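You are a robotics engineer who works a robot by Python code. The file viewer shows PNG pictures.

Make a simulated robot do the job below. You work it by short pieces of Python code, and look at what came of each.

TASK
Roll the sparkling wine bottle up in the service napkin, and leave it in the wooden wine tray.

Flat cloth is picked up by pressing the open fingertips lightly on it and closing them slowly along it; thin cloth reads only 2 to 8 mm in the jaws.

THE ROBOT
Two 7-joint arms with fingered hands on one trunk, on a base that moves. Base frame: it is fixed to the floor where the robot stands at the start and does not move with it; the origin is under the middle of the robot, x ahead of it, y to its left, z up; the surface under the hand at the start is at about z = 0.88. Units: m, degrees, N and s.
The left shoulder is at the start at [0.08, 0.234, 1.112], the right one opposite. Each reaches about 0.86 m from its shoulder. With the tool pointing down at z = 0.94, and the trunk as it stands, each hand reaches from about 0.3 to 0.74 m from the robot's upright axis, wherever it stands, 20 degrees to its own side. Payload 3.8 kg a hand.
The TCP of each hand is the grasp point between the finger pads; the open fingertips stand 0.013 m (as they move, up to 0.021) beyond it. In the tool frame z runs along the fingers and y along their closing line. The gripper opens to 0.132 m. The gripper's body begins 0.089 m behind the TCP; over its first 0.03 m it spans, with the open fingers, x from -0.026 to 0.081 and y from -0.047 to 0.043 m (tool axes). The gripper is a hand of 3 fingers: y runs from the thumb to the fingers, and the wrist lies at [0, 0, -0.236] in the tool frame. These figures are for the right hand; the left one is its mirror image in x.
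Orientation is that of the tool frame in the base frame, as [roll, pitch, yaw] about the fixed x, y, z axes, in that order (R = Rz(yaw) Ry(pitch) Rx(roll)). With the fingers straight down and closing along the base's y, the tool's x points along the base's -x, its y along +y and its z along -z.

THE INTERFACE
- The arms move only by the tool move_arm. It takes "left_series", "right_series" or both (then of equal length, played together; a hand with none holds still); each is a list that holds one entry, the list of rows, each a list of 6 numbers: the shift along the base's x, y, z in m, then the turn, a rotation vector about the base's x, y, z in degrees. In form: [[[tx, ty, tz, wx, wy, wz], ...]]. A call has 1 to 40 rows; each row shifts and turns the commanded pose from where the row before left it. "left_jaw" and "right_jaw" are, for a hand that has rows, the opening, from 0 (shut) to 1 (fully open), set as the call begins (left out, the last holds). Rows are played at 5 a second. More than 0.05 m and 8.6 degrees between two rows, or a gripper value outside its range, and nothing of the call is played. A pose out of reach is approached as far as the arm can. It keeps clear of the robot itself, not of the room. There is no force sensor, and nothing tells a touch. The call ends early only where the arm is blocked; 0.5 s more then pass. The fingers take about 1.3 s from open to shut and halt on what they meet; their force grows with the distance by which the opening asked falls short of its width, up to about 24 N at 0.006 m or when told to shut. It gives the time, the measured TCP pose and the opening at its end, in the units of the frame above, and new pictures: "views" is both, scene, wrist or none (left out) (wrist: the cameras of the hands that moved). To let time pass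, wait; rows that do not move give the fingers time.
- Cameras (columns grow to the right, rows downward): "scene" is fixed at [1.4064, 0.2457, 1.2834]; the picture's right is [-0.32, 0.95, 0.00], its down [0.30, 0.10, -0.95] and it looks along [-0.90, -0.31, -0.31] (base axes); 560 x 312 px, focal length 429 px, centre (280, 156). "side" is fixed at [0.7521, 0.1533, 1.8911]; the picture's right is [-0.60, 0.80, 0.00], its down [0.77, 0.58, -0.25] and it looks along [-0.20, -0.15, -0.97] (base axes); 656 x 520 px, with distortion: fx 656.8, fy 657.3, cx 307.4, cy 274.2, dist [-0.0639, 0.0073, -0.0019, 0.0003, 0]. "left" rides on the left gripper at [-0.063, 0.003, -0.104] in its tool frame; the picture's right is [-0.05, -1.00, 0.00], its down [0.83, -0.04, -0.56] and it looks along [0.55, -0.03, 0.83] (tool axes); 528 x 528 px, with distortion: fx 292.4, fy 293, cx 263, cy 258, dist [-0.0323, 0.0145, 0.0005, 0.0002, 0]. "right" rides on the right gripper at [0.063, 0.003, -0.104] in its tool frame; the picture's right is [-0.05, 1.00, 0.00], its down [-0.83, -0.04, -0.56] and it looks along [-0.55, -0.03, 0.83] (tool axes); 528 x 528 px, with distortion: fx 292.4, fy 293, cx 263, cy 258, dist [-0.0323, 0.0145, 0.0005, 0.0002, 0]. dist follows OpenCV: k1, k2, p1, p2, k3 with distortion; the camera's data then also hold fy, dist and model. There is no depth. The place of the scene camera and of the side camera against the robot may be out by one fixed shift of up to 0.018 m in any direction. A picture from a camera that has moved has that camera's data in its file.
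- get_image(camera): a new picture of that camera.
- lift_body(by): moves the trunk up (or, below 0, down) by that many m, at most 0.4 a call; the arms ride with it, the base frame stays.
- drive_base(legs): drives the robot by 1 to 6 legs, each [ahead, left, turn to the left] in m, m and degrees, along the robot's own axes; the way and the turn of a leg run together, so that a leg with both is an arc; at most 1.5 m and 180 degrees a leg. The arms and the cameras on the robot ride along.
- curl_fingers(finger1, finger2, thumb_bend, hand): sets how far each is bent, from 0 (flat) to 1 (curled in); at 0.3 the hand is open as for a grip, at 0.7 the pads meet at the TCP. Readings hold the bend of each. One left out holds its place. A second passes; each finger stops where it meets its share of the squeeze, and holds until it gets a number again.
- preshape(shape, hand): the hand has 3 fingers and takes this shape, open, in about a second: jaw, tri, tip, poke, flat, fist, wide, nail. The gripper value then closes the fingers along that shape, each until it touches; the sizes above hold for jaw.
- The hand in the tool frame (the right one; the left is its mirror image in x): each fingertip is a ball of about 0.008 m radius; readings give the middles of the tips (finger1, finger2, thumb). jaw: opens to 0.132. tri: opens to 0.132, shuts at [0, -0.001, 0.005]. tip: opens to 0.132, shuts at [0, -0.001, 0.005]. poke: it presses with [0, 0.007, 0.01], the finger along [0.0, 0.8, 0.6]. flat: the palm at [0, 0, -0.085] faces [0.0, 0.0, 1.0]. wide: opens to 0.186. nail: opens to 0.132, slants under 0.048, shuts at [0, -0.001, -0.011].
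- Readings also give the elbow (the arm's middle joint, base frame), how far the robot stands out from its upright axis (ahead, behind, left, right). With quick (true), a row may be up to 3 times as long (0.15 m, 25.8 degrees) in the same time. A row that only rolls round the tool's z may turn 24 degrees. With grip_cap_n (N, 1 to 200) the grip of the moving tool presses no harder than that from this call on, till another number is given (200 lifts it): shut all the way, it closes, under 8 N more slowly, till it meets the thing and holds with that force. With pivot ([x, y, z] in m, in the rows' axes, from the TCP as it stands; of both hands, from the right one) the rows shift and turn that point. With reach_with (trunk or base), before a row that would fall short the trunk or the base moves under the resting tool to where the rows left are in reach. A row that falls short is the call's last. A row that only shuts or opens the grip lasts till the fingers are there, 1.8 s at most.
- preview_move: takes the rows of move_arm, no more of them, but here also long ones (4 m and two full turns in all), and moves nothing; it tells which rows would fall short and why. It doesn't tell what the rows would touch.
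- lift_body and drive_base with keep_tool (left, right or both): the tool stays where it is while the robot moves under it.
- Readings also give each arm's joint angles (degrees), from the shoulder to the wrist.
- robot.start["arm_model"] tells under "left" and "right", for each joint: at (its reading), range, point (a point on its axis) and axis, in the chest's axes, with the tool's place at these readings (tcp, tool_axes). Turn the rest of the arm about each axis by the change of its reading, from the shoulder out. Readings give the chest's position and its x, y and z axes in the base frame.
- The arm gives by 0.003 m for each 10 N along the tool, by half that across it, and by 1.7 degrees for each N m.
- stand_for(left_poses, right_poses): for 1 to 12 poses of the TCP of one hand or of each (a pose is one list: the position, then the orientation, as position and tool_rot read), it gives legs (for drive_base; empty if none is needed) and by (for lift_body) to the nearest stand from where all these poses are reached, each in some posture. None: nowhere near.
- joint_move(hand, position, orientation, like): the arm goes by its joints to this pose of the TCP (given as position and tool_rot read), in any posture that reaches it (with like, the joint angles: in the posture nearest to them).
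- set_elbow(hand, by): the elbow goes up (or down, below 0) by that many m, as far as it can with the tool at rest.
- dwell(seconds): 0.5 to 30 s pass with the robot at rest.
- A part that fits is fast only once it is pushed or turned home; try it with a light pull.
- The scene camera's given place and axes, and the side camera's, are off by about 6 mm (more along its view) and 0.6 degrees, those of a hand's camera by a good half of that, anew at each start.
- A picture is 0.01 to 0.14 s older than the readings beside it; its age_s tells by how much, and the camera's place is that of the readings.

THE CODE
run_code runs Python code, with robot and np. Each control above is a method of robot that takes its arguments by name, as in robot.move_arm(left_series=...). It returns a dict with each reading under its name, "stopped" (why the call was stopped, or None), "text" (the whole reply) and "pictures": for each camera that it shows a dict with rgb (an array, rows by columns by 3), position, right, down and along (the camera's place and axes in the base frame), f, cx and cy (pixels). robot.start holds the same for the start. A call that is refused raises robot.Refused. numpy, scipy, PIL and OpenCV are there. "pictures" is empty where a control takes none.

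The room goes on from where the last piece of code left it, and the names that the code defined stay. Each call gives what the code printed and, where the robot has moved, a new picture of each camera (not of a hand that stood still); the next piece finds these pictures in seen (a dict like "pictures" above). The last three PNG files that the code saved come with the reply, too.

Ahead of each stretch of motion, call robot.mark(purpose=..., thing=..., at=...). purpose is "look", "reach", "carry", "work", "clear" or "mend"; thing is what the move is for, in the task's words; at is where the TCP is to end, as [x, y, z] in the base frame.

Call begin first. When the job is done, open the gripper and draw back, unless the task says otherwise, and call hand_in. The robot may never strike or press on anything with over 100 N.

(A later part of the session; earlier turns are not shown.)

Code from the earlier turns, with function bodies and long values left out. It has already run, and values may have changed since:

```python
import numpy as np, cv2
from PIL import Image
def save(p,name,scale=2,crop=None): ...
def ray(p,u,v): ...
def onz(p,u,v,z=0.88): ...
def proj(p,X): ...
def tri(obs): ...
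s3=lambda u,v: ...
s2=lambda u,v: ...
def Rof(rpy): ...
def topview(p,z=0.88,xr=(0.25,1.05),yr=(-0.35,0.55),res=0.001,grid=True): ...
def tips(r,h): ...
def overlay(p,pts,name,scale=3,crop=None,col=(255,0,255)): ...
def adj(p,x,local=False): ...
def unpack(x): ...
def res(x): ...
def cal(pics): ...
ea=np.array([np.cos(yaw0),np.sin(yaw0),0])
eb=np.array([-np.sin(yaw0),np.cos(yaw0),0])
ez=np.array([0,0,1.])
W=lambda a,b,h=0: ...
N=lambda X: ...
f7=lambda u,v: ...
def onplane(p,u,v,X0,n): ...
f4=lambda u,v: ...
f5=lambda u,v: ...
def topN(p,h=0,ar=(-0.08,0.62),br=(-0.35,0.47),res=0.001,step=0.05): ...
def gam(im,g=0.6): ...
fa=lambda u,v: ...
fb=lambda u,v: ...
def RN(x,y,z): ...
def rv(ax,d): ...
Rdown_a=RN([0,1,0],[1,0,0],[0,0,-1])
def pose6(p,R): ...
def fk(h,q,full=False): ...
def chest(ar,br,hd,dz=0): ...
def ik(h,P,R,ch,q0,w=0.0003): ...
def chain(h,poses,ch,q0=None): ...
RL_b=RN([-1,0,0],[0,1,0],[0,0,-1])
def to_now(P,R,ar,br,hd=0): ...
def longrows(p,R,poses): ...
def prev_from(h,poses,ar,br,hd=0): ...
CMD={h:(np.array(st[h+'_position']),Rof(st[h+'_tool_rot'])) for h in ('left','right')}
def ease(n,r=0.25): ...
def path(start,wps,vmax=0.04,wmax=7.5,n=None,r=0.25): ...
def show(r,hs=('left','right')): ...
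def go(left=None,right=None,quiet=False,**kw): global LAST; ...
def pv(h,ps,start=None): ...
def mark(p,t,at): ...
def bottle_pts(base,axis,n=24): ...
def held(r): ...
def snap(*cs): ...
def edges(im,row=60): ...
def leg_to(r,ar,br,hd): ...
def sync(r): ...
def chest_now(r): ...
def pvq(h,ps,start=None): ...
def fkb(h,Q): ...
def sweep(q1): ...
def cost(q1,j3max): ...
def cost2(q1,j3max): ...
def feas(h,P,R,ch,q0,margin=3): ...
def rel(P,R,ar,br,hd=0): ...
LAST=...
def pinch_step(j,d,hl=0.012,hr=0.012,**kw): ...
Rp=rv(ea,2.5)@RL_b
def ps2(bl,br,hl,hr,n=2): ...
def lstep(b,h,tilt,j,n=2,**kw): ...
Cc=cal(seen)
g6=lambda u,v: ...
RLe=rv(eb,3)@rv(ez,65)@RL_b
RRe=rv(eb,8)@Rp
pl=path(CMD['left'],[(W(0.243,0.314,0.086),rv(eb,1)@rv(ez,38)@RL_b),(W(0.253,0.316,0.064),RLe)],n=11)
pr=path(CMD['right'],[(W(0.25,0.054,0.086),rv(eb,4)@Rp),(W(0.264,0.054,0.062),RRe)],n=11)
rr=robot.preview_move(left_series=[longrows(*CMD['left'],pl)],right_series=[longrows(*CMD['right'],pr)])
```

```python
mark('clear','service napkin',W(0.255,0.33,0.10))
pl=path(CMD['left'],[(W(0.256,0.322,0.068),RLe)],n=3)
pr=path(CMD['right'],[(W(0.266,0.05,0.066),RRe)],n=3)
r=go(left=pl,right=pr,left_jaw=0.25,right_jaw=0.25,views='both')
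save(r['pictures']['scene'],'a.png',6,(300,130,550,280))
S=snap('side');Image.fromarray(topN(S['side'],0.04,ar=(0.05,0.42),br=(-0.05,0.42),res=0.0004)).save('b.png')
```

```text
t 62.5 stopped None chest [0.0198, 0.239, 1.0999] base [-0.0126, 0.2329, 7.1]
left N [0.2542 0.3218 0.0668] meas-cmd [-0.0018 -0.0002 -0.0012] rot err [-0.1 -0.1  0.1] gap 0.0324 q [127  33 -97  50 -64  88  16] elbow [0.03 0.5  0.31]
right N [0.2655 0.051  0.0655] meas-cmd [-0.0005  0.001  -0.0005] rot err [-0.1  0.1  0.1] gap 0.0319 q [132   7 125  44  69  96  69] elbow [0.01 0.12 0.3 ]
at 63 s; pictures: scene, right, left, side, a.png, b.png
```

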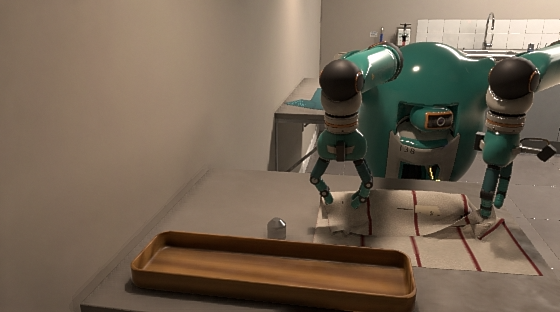

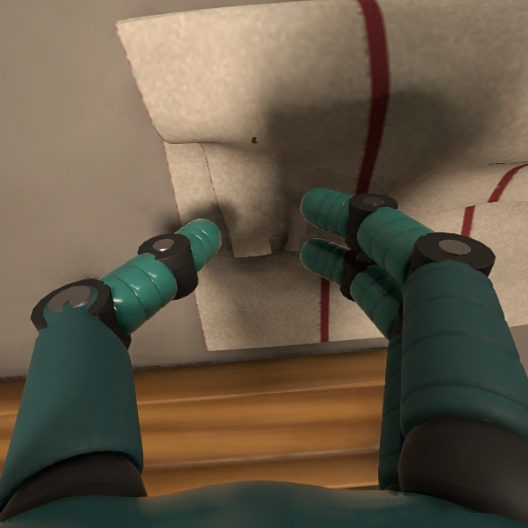

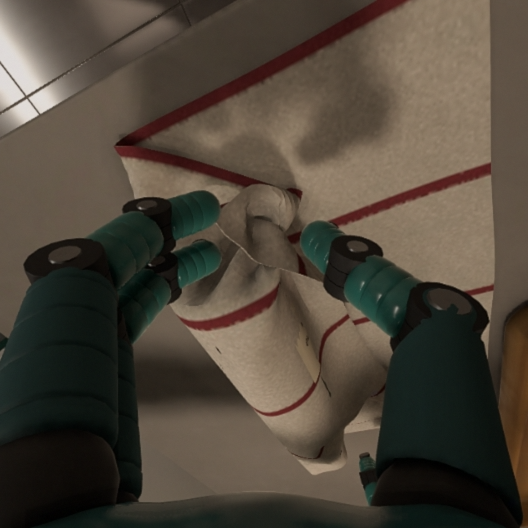

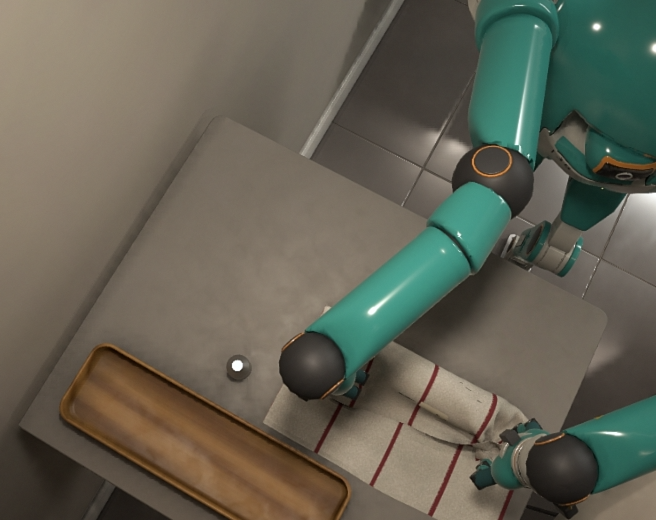

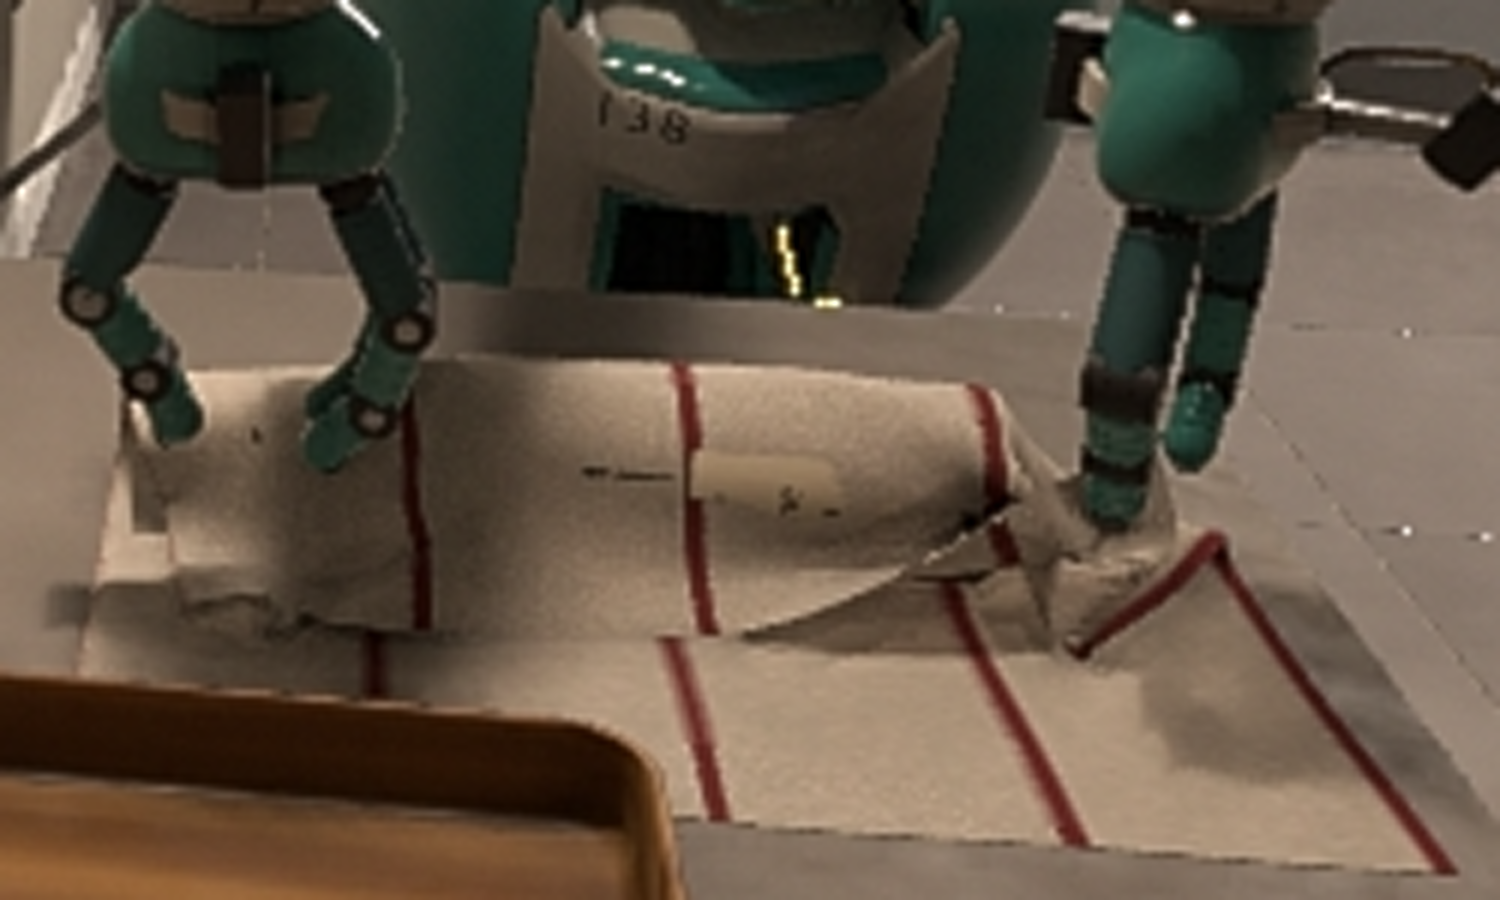

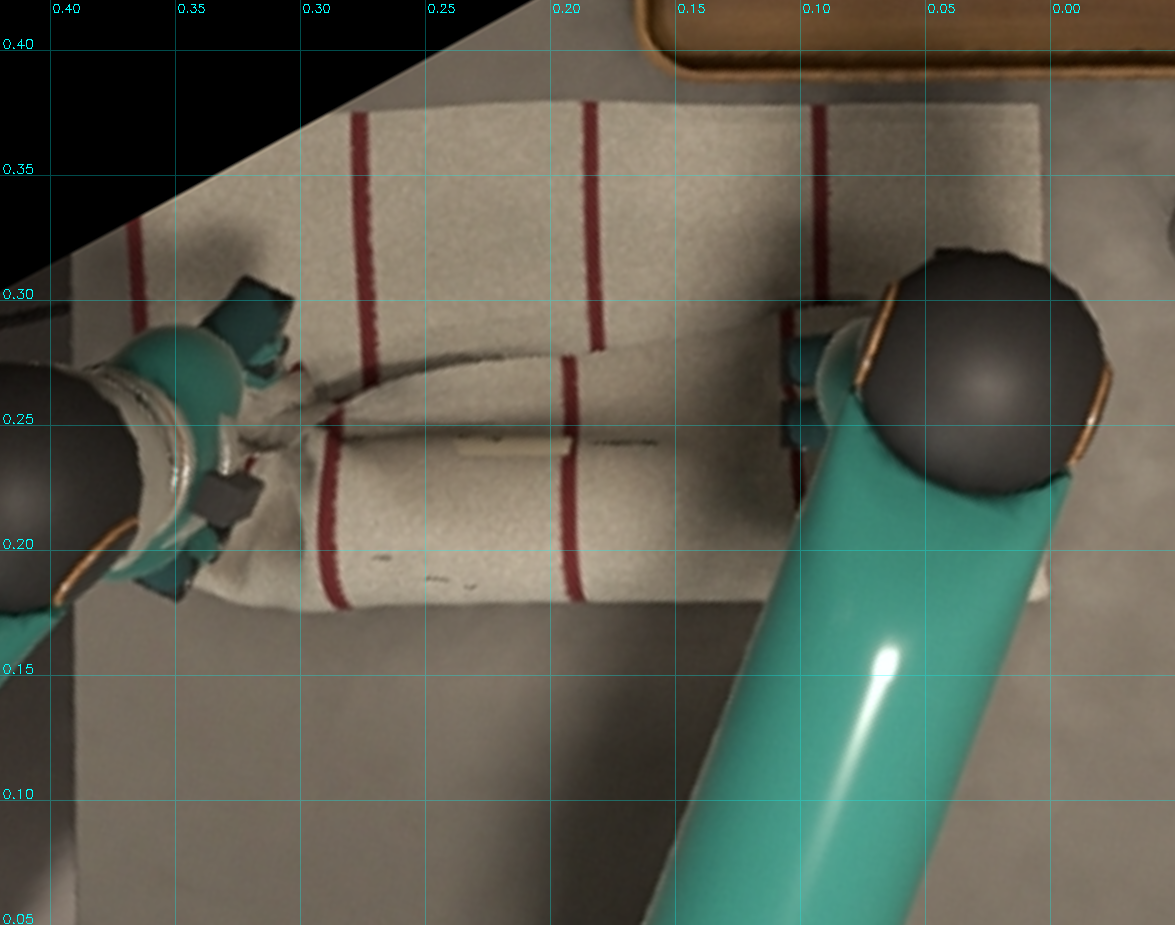

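```python
ql=np.array(LAST['left_joint angles'])
def Rgr(tilt,lean=0,rev=False): return rv(eb,tilt)@rv(ea,-lean)@(rv(ez,180)@Rdown_a if rev else Rdown_a)
for ar,br,hd in [(-0.26,0.10,-10),(-0.26,0.10,-18),(-0.27,0.08,-22),(-0.25,0.07,-12)]:
  for lean in (0,15):
    c=chest(ar,br,hd);q=np.array([125,45,-80,100,-75,88,-94.]);s=''
    for n,P,R in [('g0',W(0.213,0.21,0.036),Rgr(-25,lean)),('g1',W(0.25,0.21,0.036),Rgr(28,lean)),('w0',W(0.19,0.22,0.07),Rgr(0)),('w1',W(0.39,0.22,0.07),Rgr(0)),('pick',W(0.345,0.205,0.038),Rgr(-20,lean)),('tray',W(0.454,-0.025,0.045),Rgr(0,lean))]:
        q,e,er,el=feas('left',P,R,c,q);s+=f' {n} {e:.3f} j4={q[3]:.0f} j7={q[6]:.0f} |'
    print(ar,br,hd,lean,s)
```

```text
-0.26 0.1 -10 0  g0 0.000 j4=137 j7=-80 | g1 0.000 j4=79 j7=-127 | w0 0.000 j4=121 j7=-101 | w1 0.000 j4=67 j7=-135 | pick 0.000 j4=105 j7=-106 | tray 0.044 j4=11 j7=-144 |
-0.26 0.1 -10 15  g0 0.000 j4=140 j7=-89 | g1 0.000 j4=83 j7=-128 | w0 0.000 j4=121 j7=-100 | w1 0.000 j4=67 j7=-134 | pick 0.000 j4=107 j7=-116 | tray 0.026 j4=11 j7=-149 |
-0.26 0.1 -18 0  g0 0.006 j4=141 j7=-88 | g1 0.000 j4=88 j7=-115 | w0 0.000 j4=127 j7=-94 | w1 0.000 j4=78 j7=-129 | pick 0.000 j4=112 j7=-106 | tray 0.022 j4=11 j7=-144 |
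-0.26 0.1 -18 15  g0 0.012 j4=141 j7=-106 | g1 0.000 j4=91 j7=-114 | w0 0.000 j4=127 j7=-92 | w1 0.000 j4=78 j7=-129 | pick 0.000 j4=114 j7=-116 | tray 0.004 j4=11 j7=-149 |
-0.27 0.08 -22 0  g0 0.013 j4=141 j7=-94 | g1 0.000 j4=91 j7=-118 | w0 0.000 j4=129 j7=-99 | w1 0.000 j4=81 j7=-131 | pick 0.000 j4=114 j7=-109 | tray 0.011 j4=11 j7=-146 |
-0.27 0.08 -22 15  g0 0.011 j4=141 j7=-88 | g1 0.000 j4=84 j7=-152 | w0 0.000 j4=124 j7=-118 | w1 0.000 j4=69 j7=-141 | pick 0.000 j4=108 j7=-120 | tray 0.111 j4=81 j7=-126 |
-0.25 0.07 -12 0  g0 0.002 j4=141 j7=-93 | g1 0.000 j4=86 j7=-120 | w0 0.000 j4=126 j7=-99 | w1 0.000 j4=75 j7=-132 | pick 0.000 j4=111 j7=-109 | tray 0.024 j4=11 j7=-146 |
-0.25 0.07 -12 15  g0 0.005 j4=141 j7=-113 | g1 0.000 j4=88 j7=-118 | w0 0.000 j4=125 j7=-97 | w1 0.000 j4=75 j7=-133 | pick 0.000 j4=111 j7=-120 | tray 0.007 j4=11 j7=-151 |
at 63 s; pictures: none, as the robot has not moved
```

```python
Rw=Rgr(0,0,True)
pl=path(CMD['left'],[(W(0.252,0.315,0.105),RLe),(W(0.215,0.225,0.135),Rw)],n=11)
pr=path(CMD['right'],[(W(0.255,0.055,0.11),rv(eb,3)@Rp),(W(0.17,0.11,0.235),RL_b)],n=11)
rr=robot.preview_move(left_series=[longrows(*CMD['left'],pl)],right_series=[longrows(*CMD['right'],pr)]);print(rr['text'])
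def after(P,ar,br,hd):
    x,y,th=LAST['robot x, y, heading'];B=W(ar,br);B[2]=0
    return N(B+rv(ez,hd+7.8-th)@(P-np.array([x,y,0])))
print(after(pr[-1][0],-0.275,0.17,-5),after(pr[-1][0],-0.245,0.06,-17))
```

```text
every row is in reach
left fingertips at the last pose, as now bent (base frame): [[0.546, 0.28, 1.009], [0.55, 0.257, 1.01], [0.598, 0.275, 1.01]]
right fingertips at the last pose, as now bent (base frame): [[0.53, 0.176, 1.11], [0.554, 0.18, 1.109], [0.549, 0.127, 1.11]]
[ 0.2534 -0.0259  0.235 ] [ 0.2311 -0.2414  0.235 ]
at 63 s; pictures: scene, side
```

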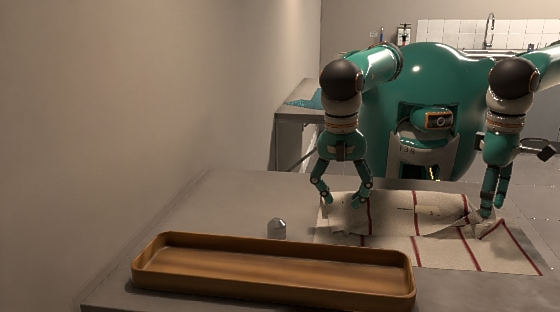

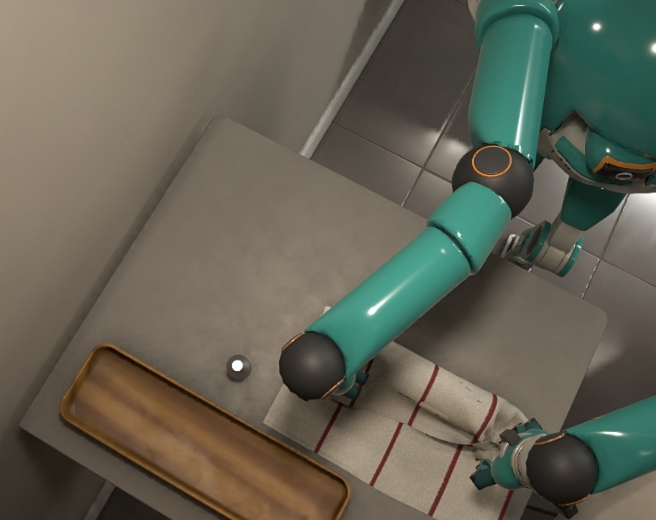

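```python
pl=path(CMD['left'],[(W(0.252,0.315,0.105),RLe),(W(0.215,0.245,0.135),Rw)],n=11)
pr=path(CMD['right'],[(W(0.255,0.055,0.11),rv(eb,3)@Rp),(W(0.145,0.10,0.24),RL_b)],n=11)
rr=robot.preview_move(left_series=[longrows(*CMD['left'],pl)],right_series=[longrows(*CMD['right'],pr)]);print(rr['text'])
if 'every row' in rr['text']:
    mark('clear','service napkin',W(0.215,0.245,0.135))
    r=go(left=pl,right=pr)
    if not r['stopped']:
        leg=leg_to(LAST,-0.275,0.17,-5);print(leg)
        mark('reach','sparkling wine bottle',W(0.215,0.245,0.135))
        r=robot.drive_base(legs=[leg],keep_tool='left');sync(r);LAST=r;show(r)
        x,y,th=r['robot x, y, heading'];print(N([x,y,0.88]),th-7.8)
        S=snap('side','scene','left')
        save(S['scene'],'a.png',6,(300,130,550,280))
        Image.fromarray(topN(S['side'],0.033,ar=(0.05,0.42),br=(-0.05,0.42),res=0.0004)).save('b.png')
        save(S['left'],'c.png',2)
```

```text
every row is in reach
left fingertips at the last pose, as now bent (base frame): [[0.543, 0.3, 1.009], [0.547, 0.276, 1.01], [0.596, 0.295, 1.01]]
right fingertips at the last pose, as now bent (base frame): [[0.506, 0.163, 1.114], [0.53, 0.166, 1.114], [0.525, 0.114, 1.115]]
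t 65.8 stopped None chest [0.0197, 0.239, 1.1001] base [-0.0126, 0.2329, 7.1]
left N [0.2133 0.2458 0.1339] meas-cmd [-0.0017  0.0008 -0.0011] rot err [0.1 0.  0.1] gap 0.0324 q [137  28 -98  54 -59  89  51] elbow [0.   0.46 0.36]
right N [0.145  0.1007 0.2393] meas-cmd [ 0.      0.0007 -0.0007] rot err [ 0.3  0.2 -0.1] gap 0.0324 q [162 -12 122  82  62 102  56] elbow [-0.11  0.24  0.4 ]
[0.10124201193822958, -0.09078823619672553, -4.3]
t 69.2 stopped None chest [0.1294, 0.1555, 1.0996] base [0.0962, 0.1505, 3.0]
left N [0.2138 0.2463 0.1345] meas-cmd [0. 0. 0.] rot err [0. 0. 0.] gap 0.0324 q [141  61 -99 101 -61  82  68] elbow [0.08 0.51 0.4 ]
right N [ 0.2269 -0.0324  0.2393] meas-cmd [0. 0. 0.] rot err [0. 0. 0.] gap 0.0324 q [161 -12 122  82  62 102  56] elbow [-0.02  0.13  0.4 ]
[-0.275   0.1693  0.    ] -4.8
at 69 s; pictures: scene, right, left, side, a.png, b.png, c.png
```

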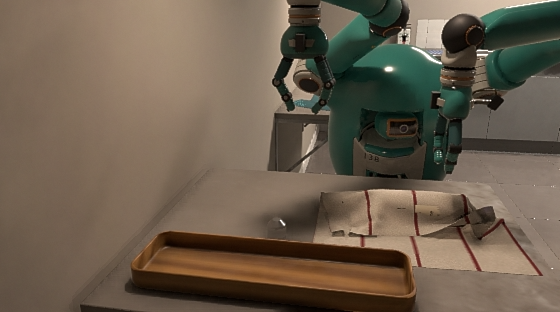

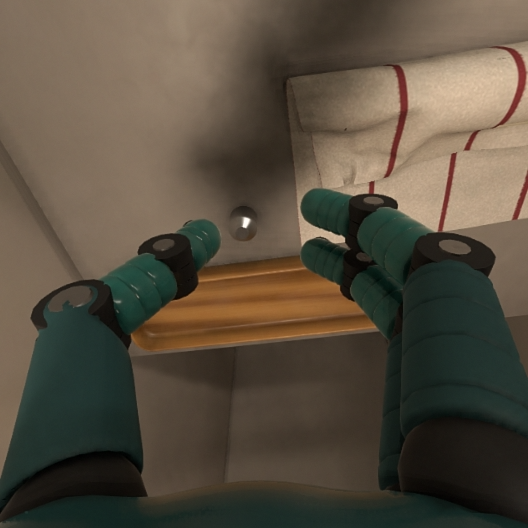

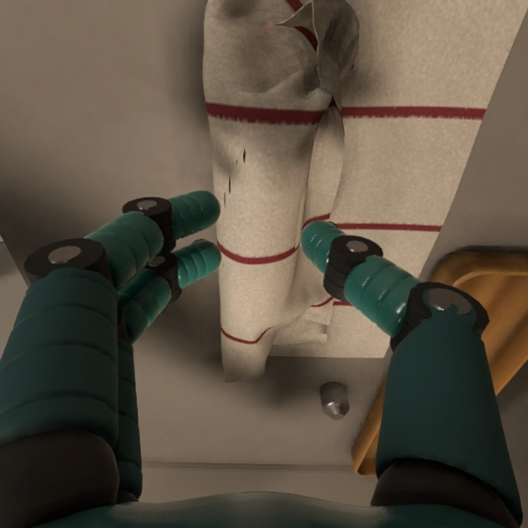

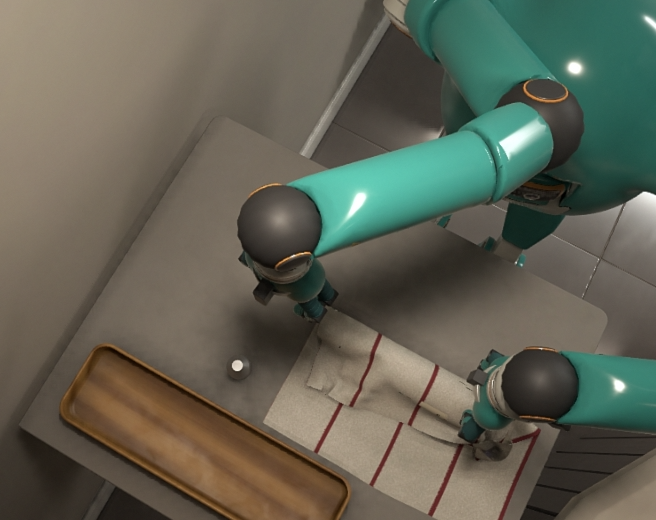

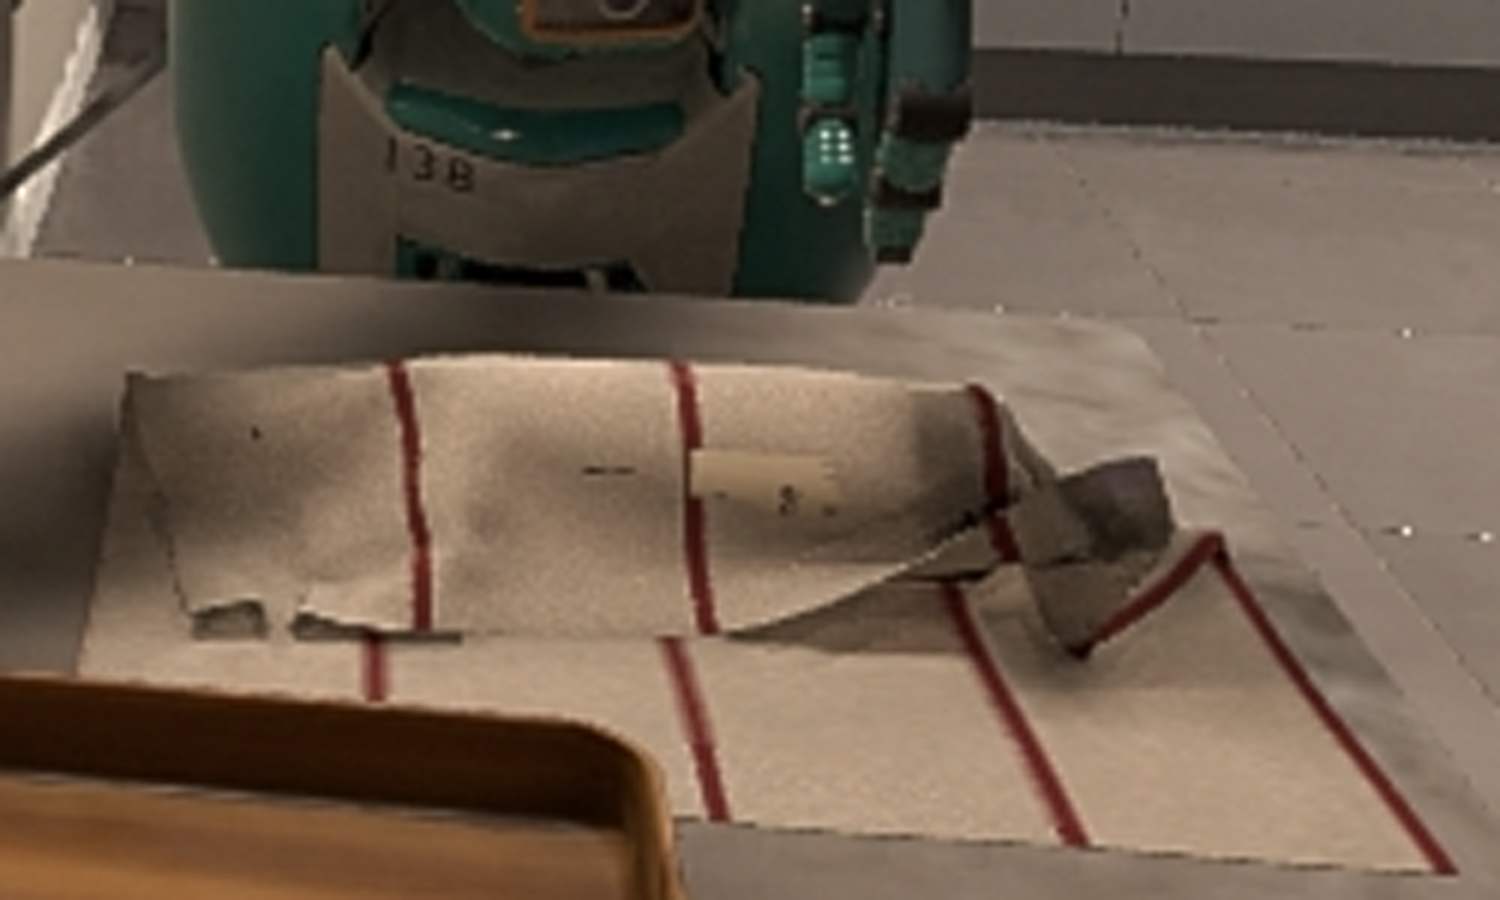

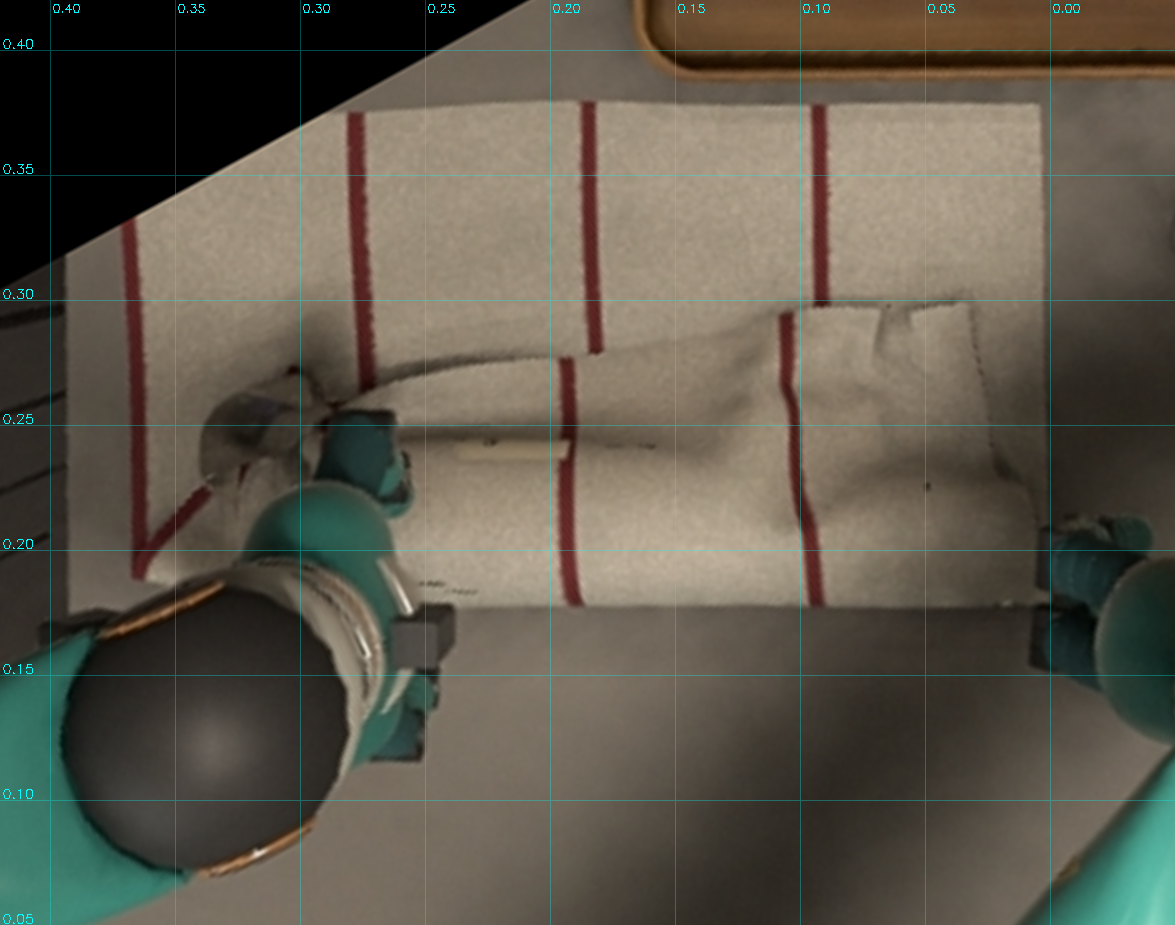

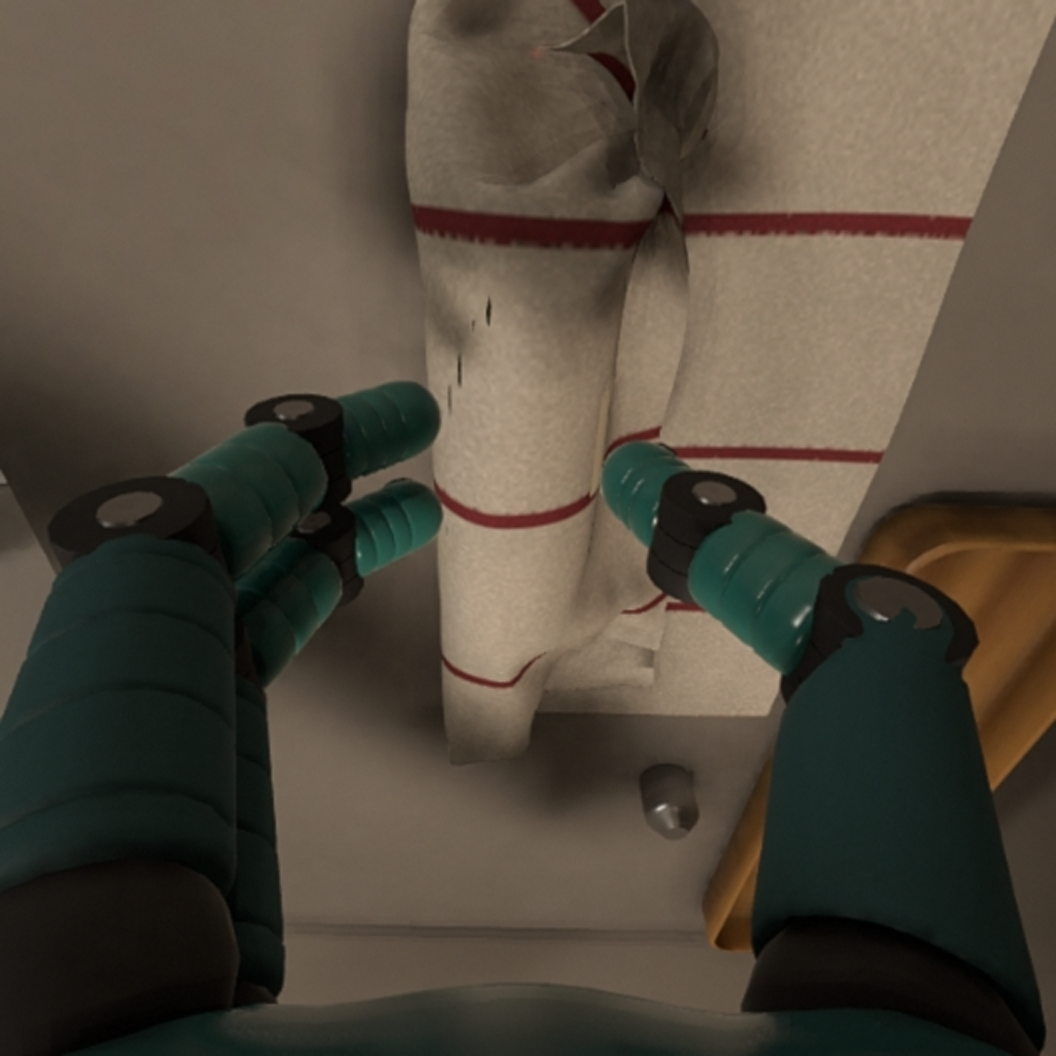

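```python
Rw=Rgr(0,0,True);BW=0.222
rho=0.0415
def cyc(s0,phis,hc,tip_a,tip_z,press):
    out=[]
    for f,h_ in zip(np.radians(phis),hc):
        s=s0+rho*(f-np.radians(phis[0]))
        out.append((W(s+rho*np.sin(f)-tip_a,BW,h_+rho*np.cos(f)+tip_z-press),Rw))
    return out,s
ph=np.r_[-45,-45+90*ease(12,0.2)]
st1,s1=cyc(0.211,ph,np.linspace(0.033,0.0345,len(ph)),0.0298,0.004,0.0028)
p0=st1[0][0]
appr=path(CMD['left'],[(p0+0.03*ez-0.004*ea,Rw),(p0,Rw)],vmax=0.02)
ps=appr+st1[1:]
print(len(ps),s1,N(p0),N(st1[-1][0]),pvq('left',ps))
mark('reach','sparkling wine bottle',p0)
r=go(left=appr,left_jaw=0.32)
mark('work','sparkling wine bottle',st1[-1][0])
r=go(left=st1[1:],views='both')
print(r['left_fingertips'])
def look(h=0.035):
    S=snap('side','scene','left')
    save(S['scene'],'a.png',6,(300,150,550,290))
    Image.fromarray(topN(S['side'],h,ar=(0.1,0.45),br=(-0.05,0.42),res=0.0004)).save('b.png')
    return S
S=look()
```

```text
20 0.2761880475619882 [0.1519 0.222  0.0635] [0.2757 0.222  0.065 ] every row is in reach
t 71.1 stopped None chest [0.1298, 0.1551, 1.1] base [0.0964, 0.1504, 3.0]
left N [0.1495 0.2221 0.0633] meas-cmd [-0.0023  0.0001 -0.0002] rot err [ 0.   0.3 -0.1] gap 0.041 q [ 138   59 -102  116  -67   72   83] elbow [0.09 0.5  0.38]
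t 74.0 stopped None chest [0.1294, 0.155, 1.1001] base [0.0963, 0.1504, 3.0]
left N [0.2761 0.2216 0.0651] meas-cmd [ 0.0004 -0.0004  0.0001] rot err [-0.1  0.1 -0.1] gap 0.0419 q [ 133   52 -102   87  -65   77   62] elbow [0.11 0.47 0.35]
[[-0.0124, 0.0305, 0.0055], [0.0114, 0.0306, 0.0053], [0.0, -0.0321, 0.0046]]
at 74 s; pictures: scene, left, side, a.png, b.png
```

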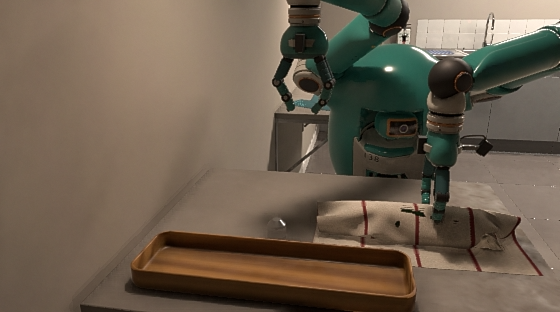

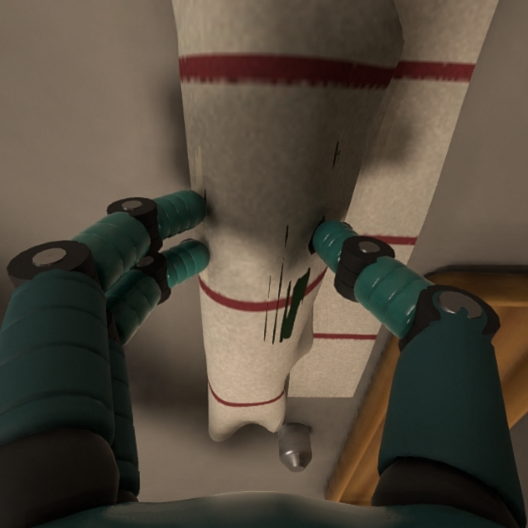

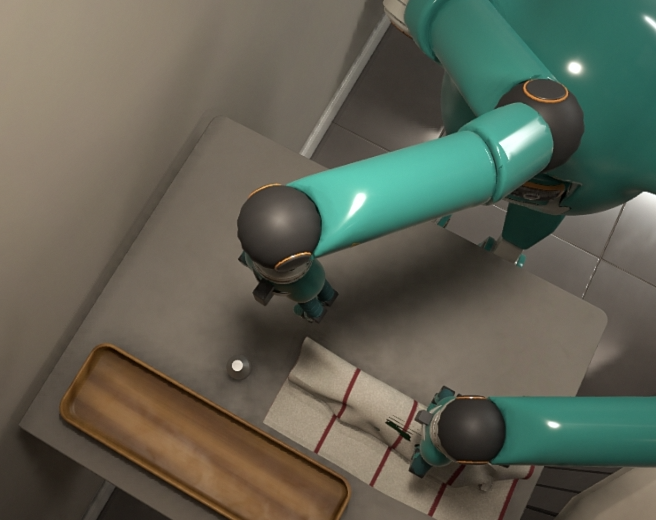

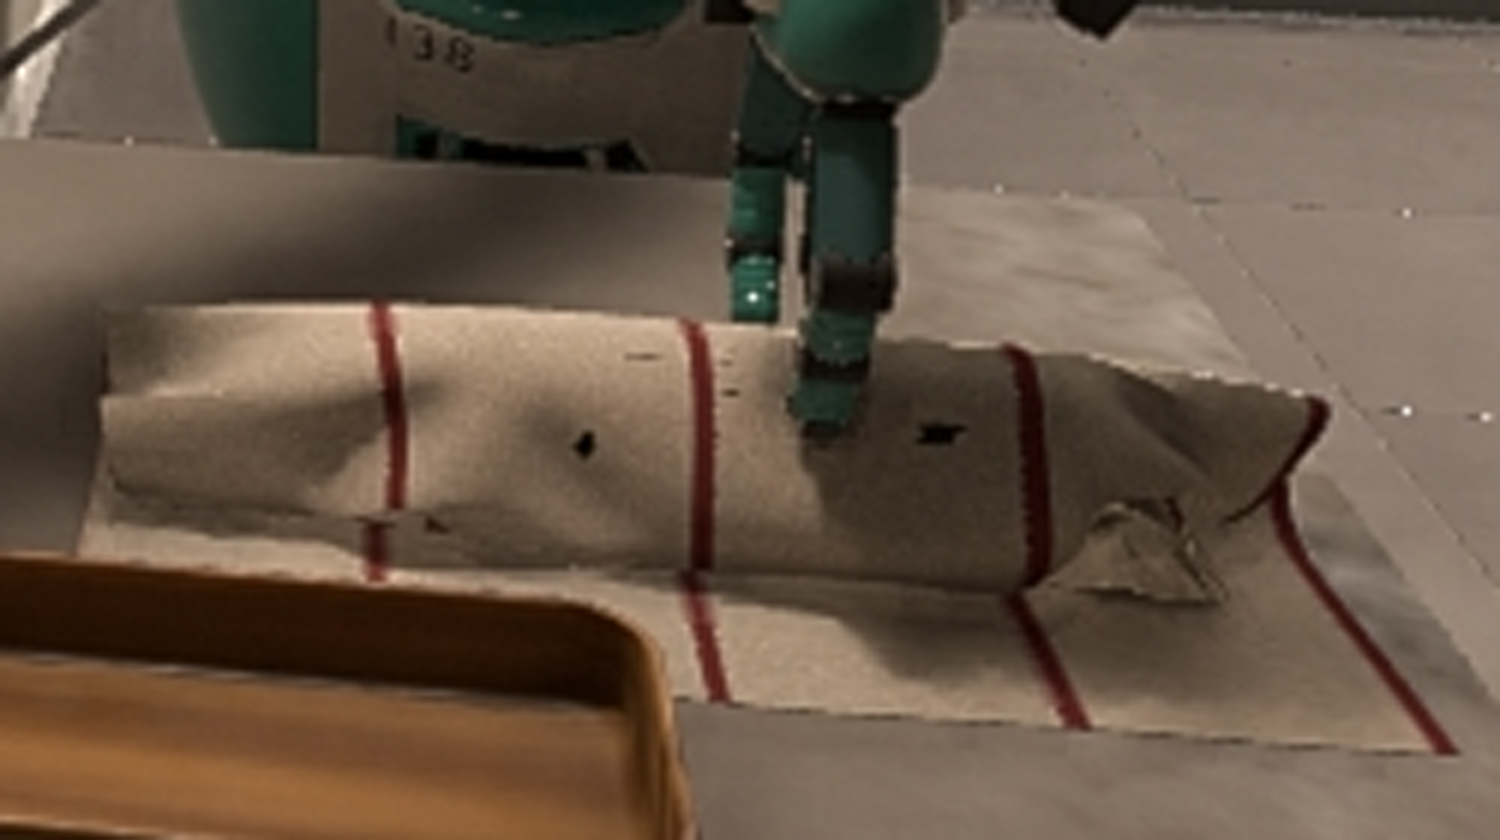

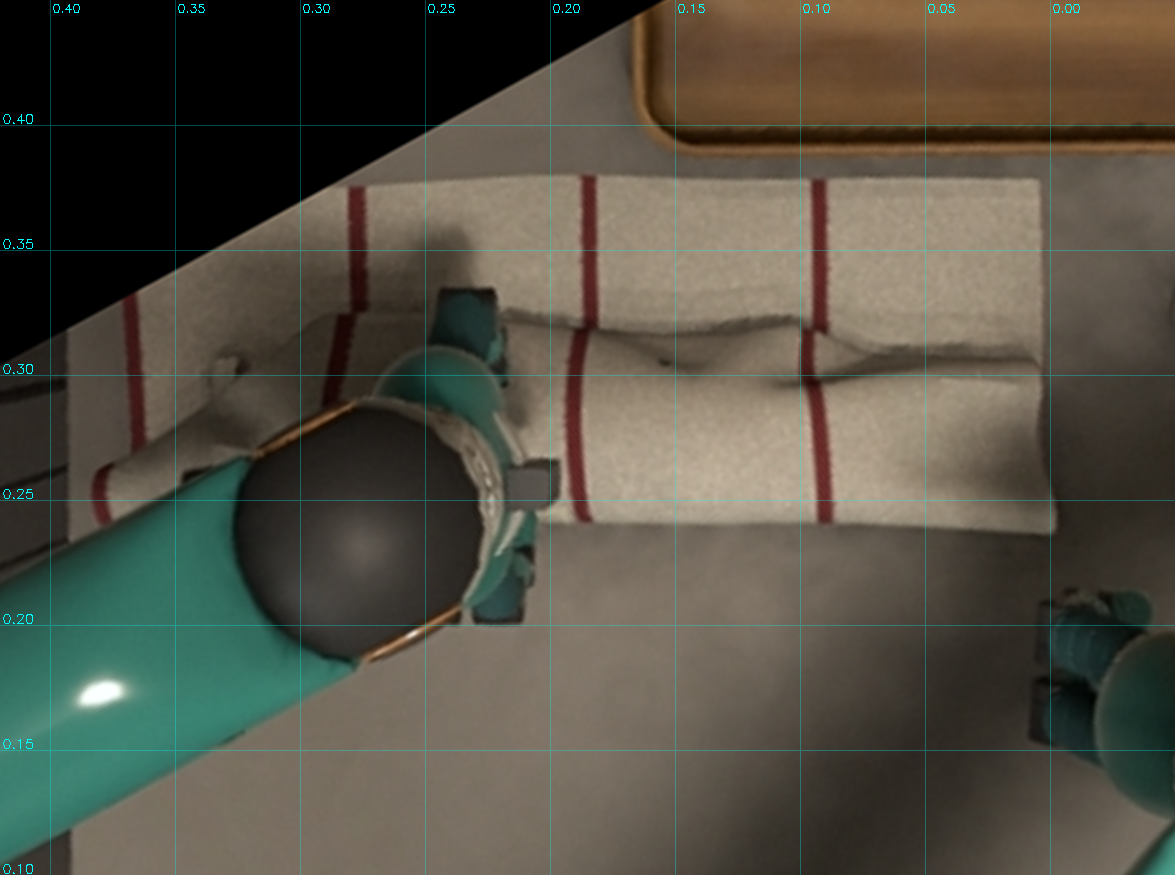

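```python
st2,s2_=cyc(0.276,ph,np.linspace(0.034,0.0355,len(ph)),-0.030,0.0053,0.0028)
print(s2_,N(st2[0][0]),N(st2[-1][0]),pvq('left',st2[1:]))
mark('work','sparkling wine bottle',st2[-1][0])
r=go(left=st2[1:],views='both')
print(r['left_fingertips'])
S=look()
```

```text
0.34118804756198823 [0.2767 0.222  0.0658] [0.4005 0.222  0.0673] every row is in reach
t 77.5 stopped None chest [0.1294, 0.1551, 1.1001] base [0.0964, 0.1504, 3.0]
left N [0.4007 0.2208 0.0705] meas-cmd [ 0.0001 -0.0012  0.0032] rot err [-0.2  0.2 -0.2] gap 0.0405 q [126  31 -99  36 -64  89  34] elbow [0.14 0.36 0.3 ]
[[-0.0116, 0.0284, 0.0046], [0.0119, 0.0291, 0.0053], [-0.0001, -0.0298, 0.0043]]
at 78 s; pictures: scene, left, side, a.png, b.png
```

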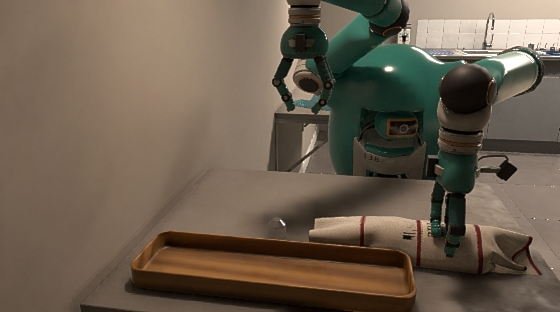

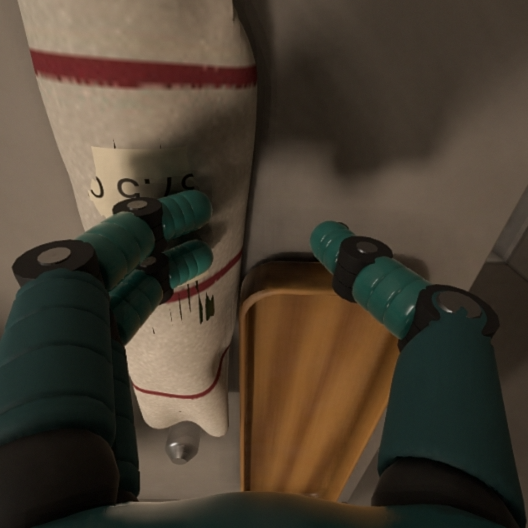

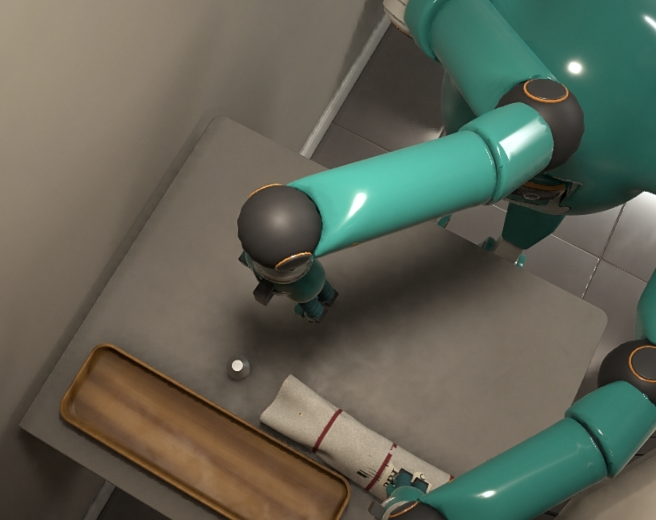

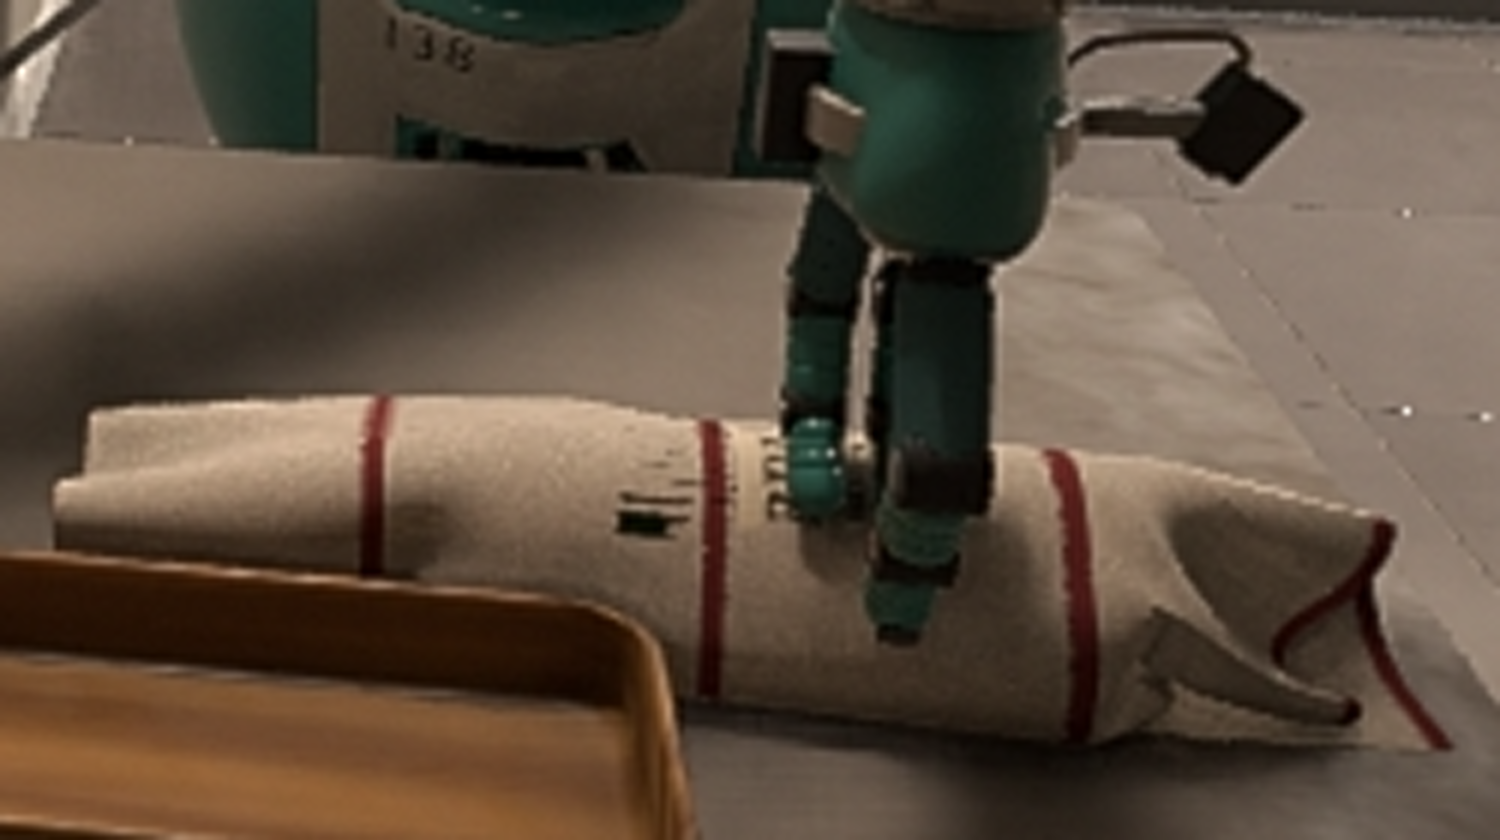

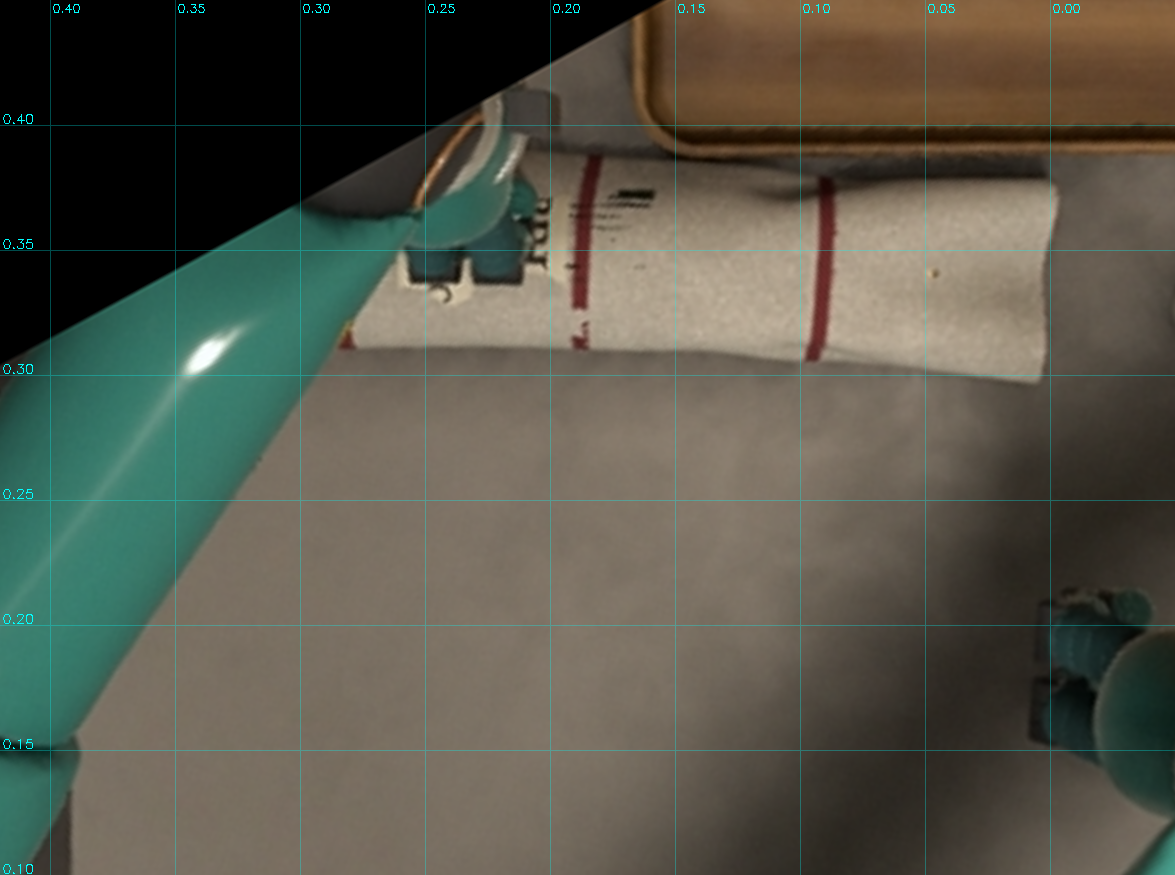

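```python
TG=-18;Rk=Rgr(TG,0,True);BG=0.203
Pk=W(0.345,BG,0.036)
mark('reach','sparkling wine bottle',Pk)
r=go(left=path(CMD['left'],[(W(0.399,0.221,0.088),Rw)],n=3))
r=go(left=path(CMD['left'],[(W(0.36,0.21,0.097),Rgr(-10,0,True)),(Pk-0.058*Rk[:,2],Rk)],vmax=0.025,wmax=5),left_jaw=0.74,views='both')
S=look()
def cyl_pts(s,h,b0_=0.16,b1=0.295,R=0.034):
    return np.array([W(s+R*np.sin(t),b,h+R*np.cos(t)) for b in (b0_,0.2,b1) for t in np.radians(np.arange(-120,121,10))])
overlay(S['left'],cyl_pts(0.345,0.035),'c.png',2);
```

```text
t 78.5 stopped None chest [0.1297, 0.1551, 1.1] base [0.0964, 0.1504, 3.0]
left N [0.3993 0.2215 0.0868] meas-cmd [ 0.0003  0.0005 -0.0012] rot err [-0.2 -0.1 -0.1] gap 0.0414 q [127  32 -99  36 -64  90  34] elbow [0.14 0.37 0.31]
t 79.8 stopped None chest [0.1299, 0.1551, 1.0996] base [0.0964, 0.1504, 3.0]
left N [0.3267 0.2027 0.0908] meas-cmd [-0.0003 -0.0003 -0.0004] rot err [-0.2 -0.2  0.1] gap 0.0966 q [ 138   50 -105   90  -79   68   71] elbow [0.11 0.46 0.38]
at 80 s; pictures: scene, left, side, a.png, b.png, c.png
```

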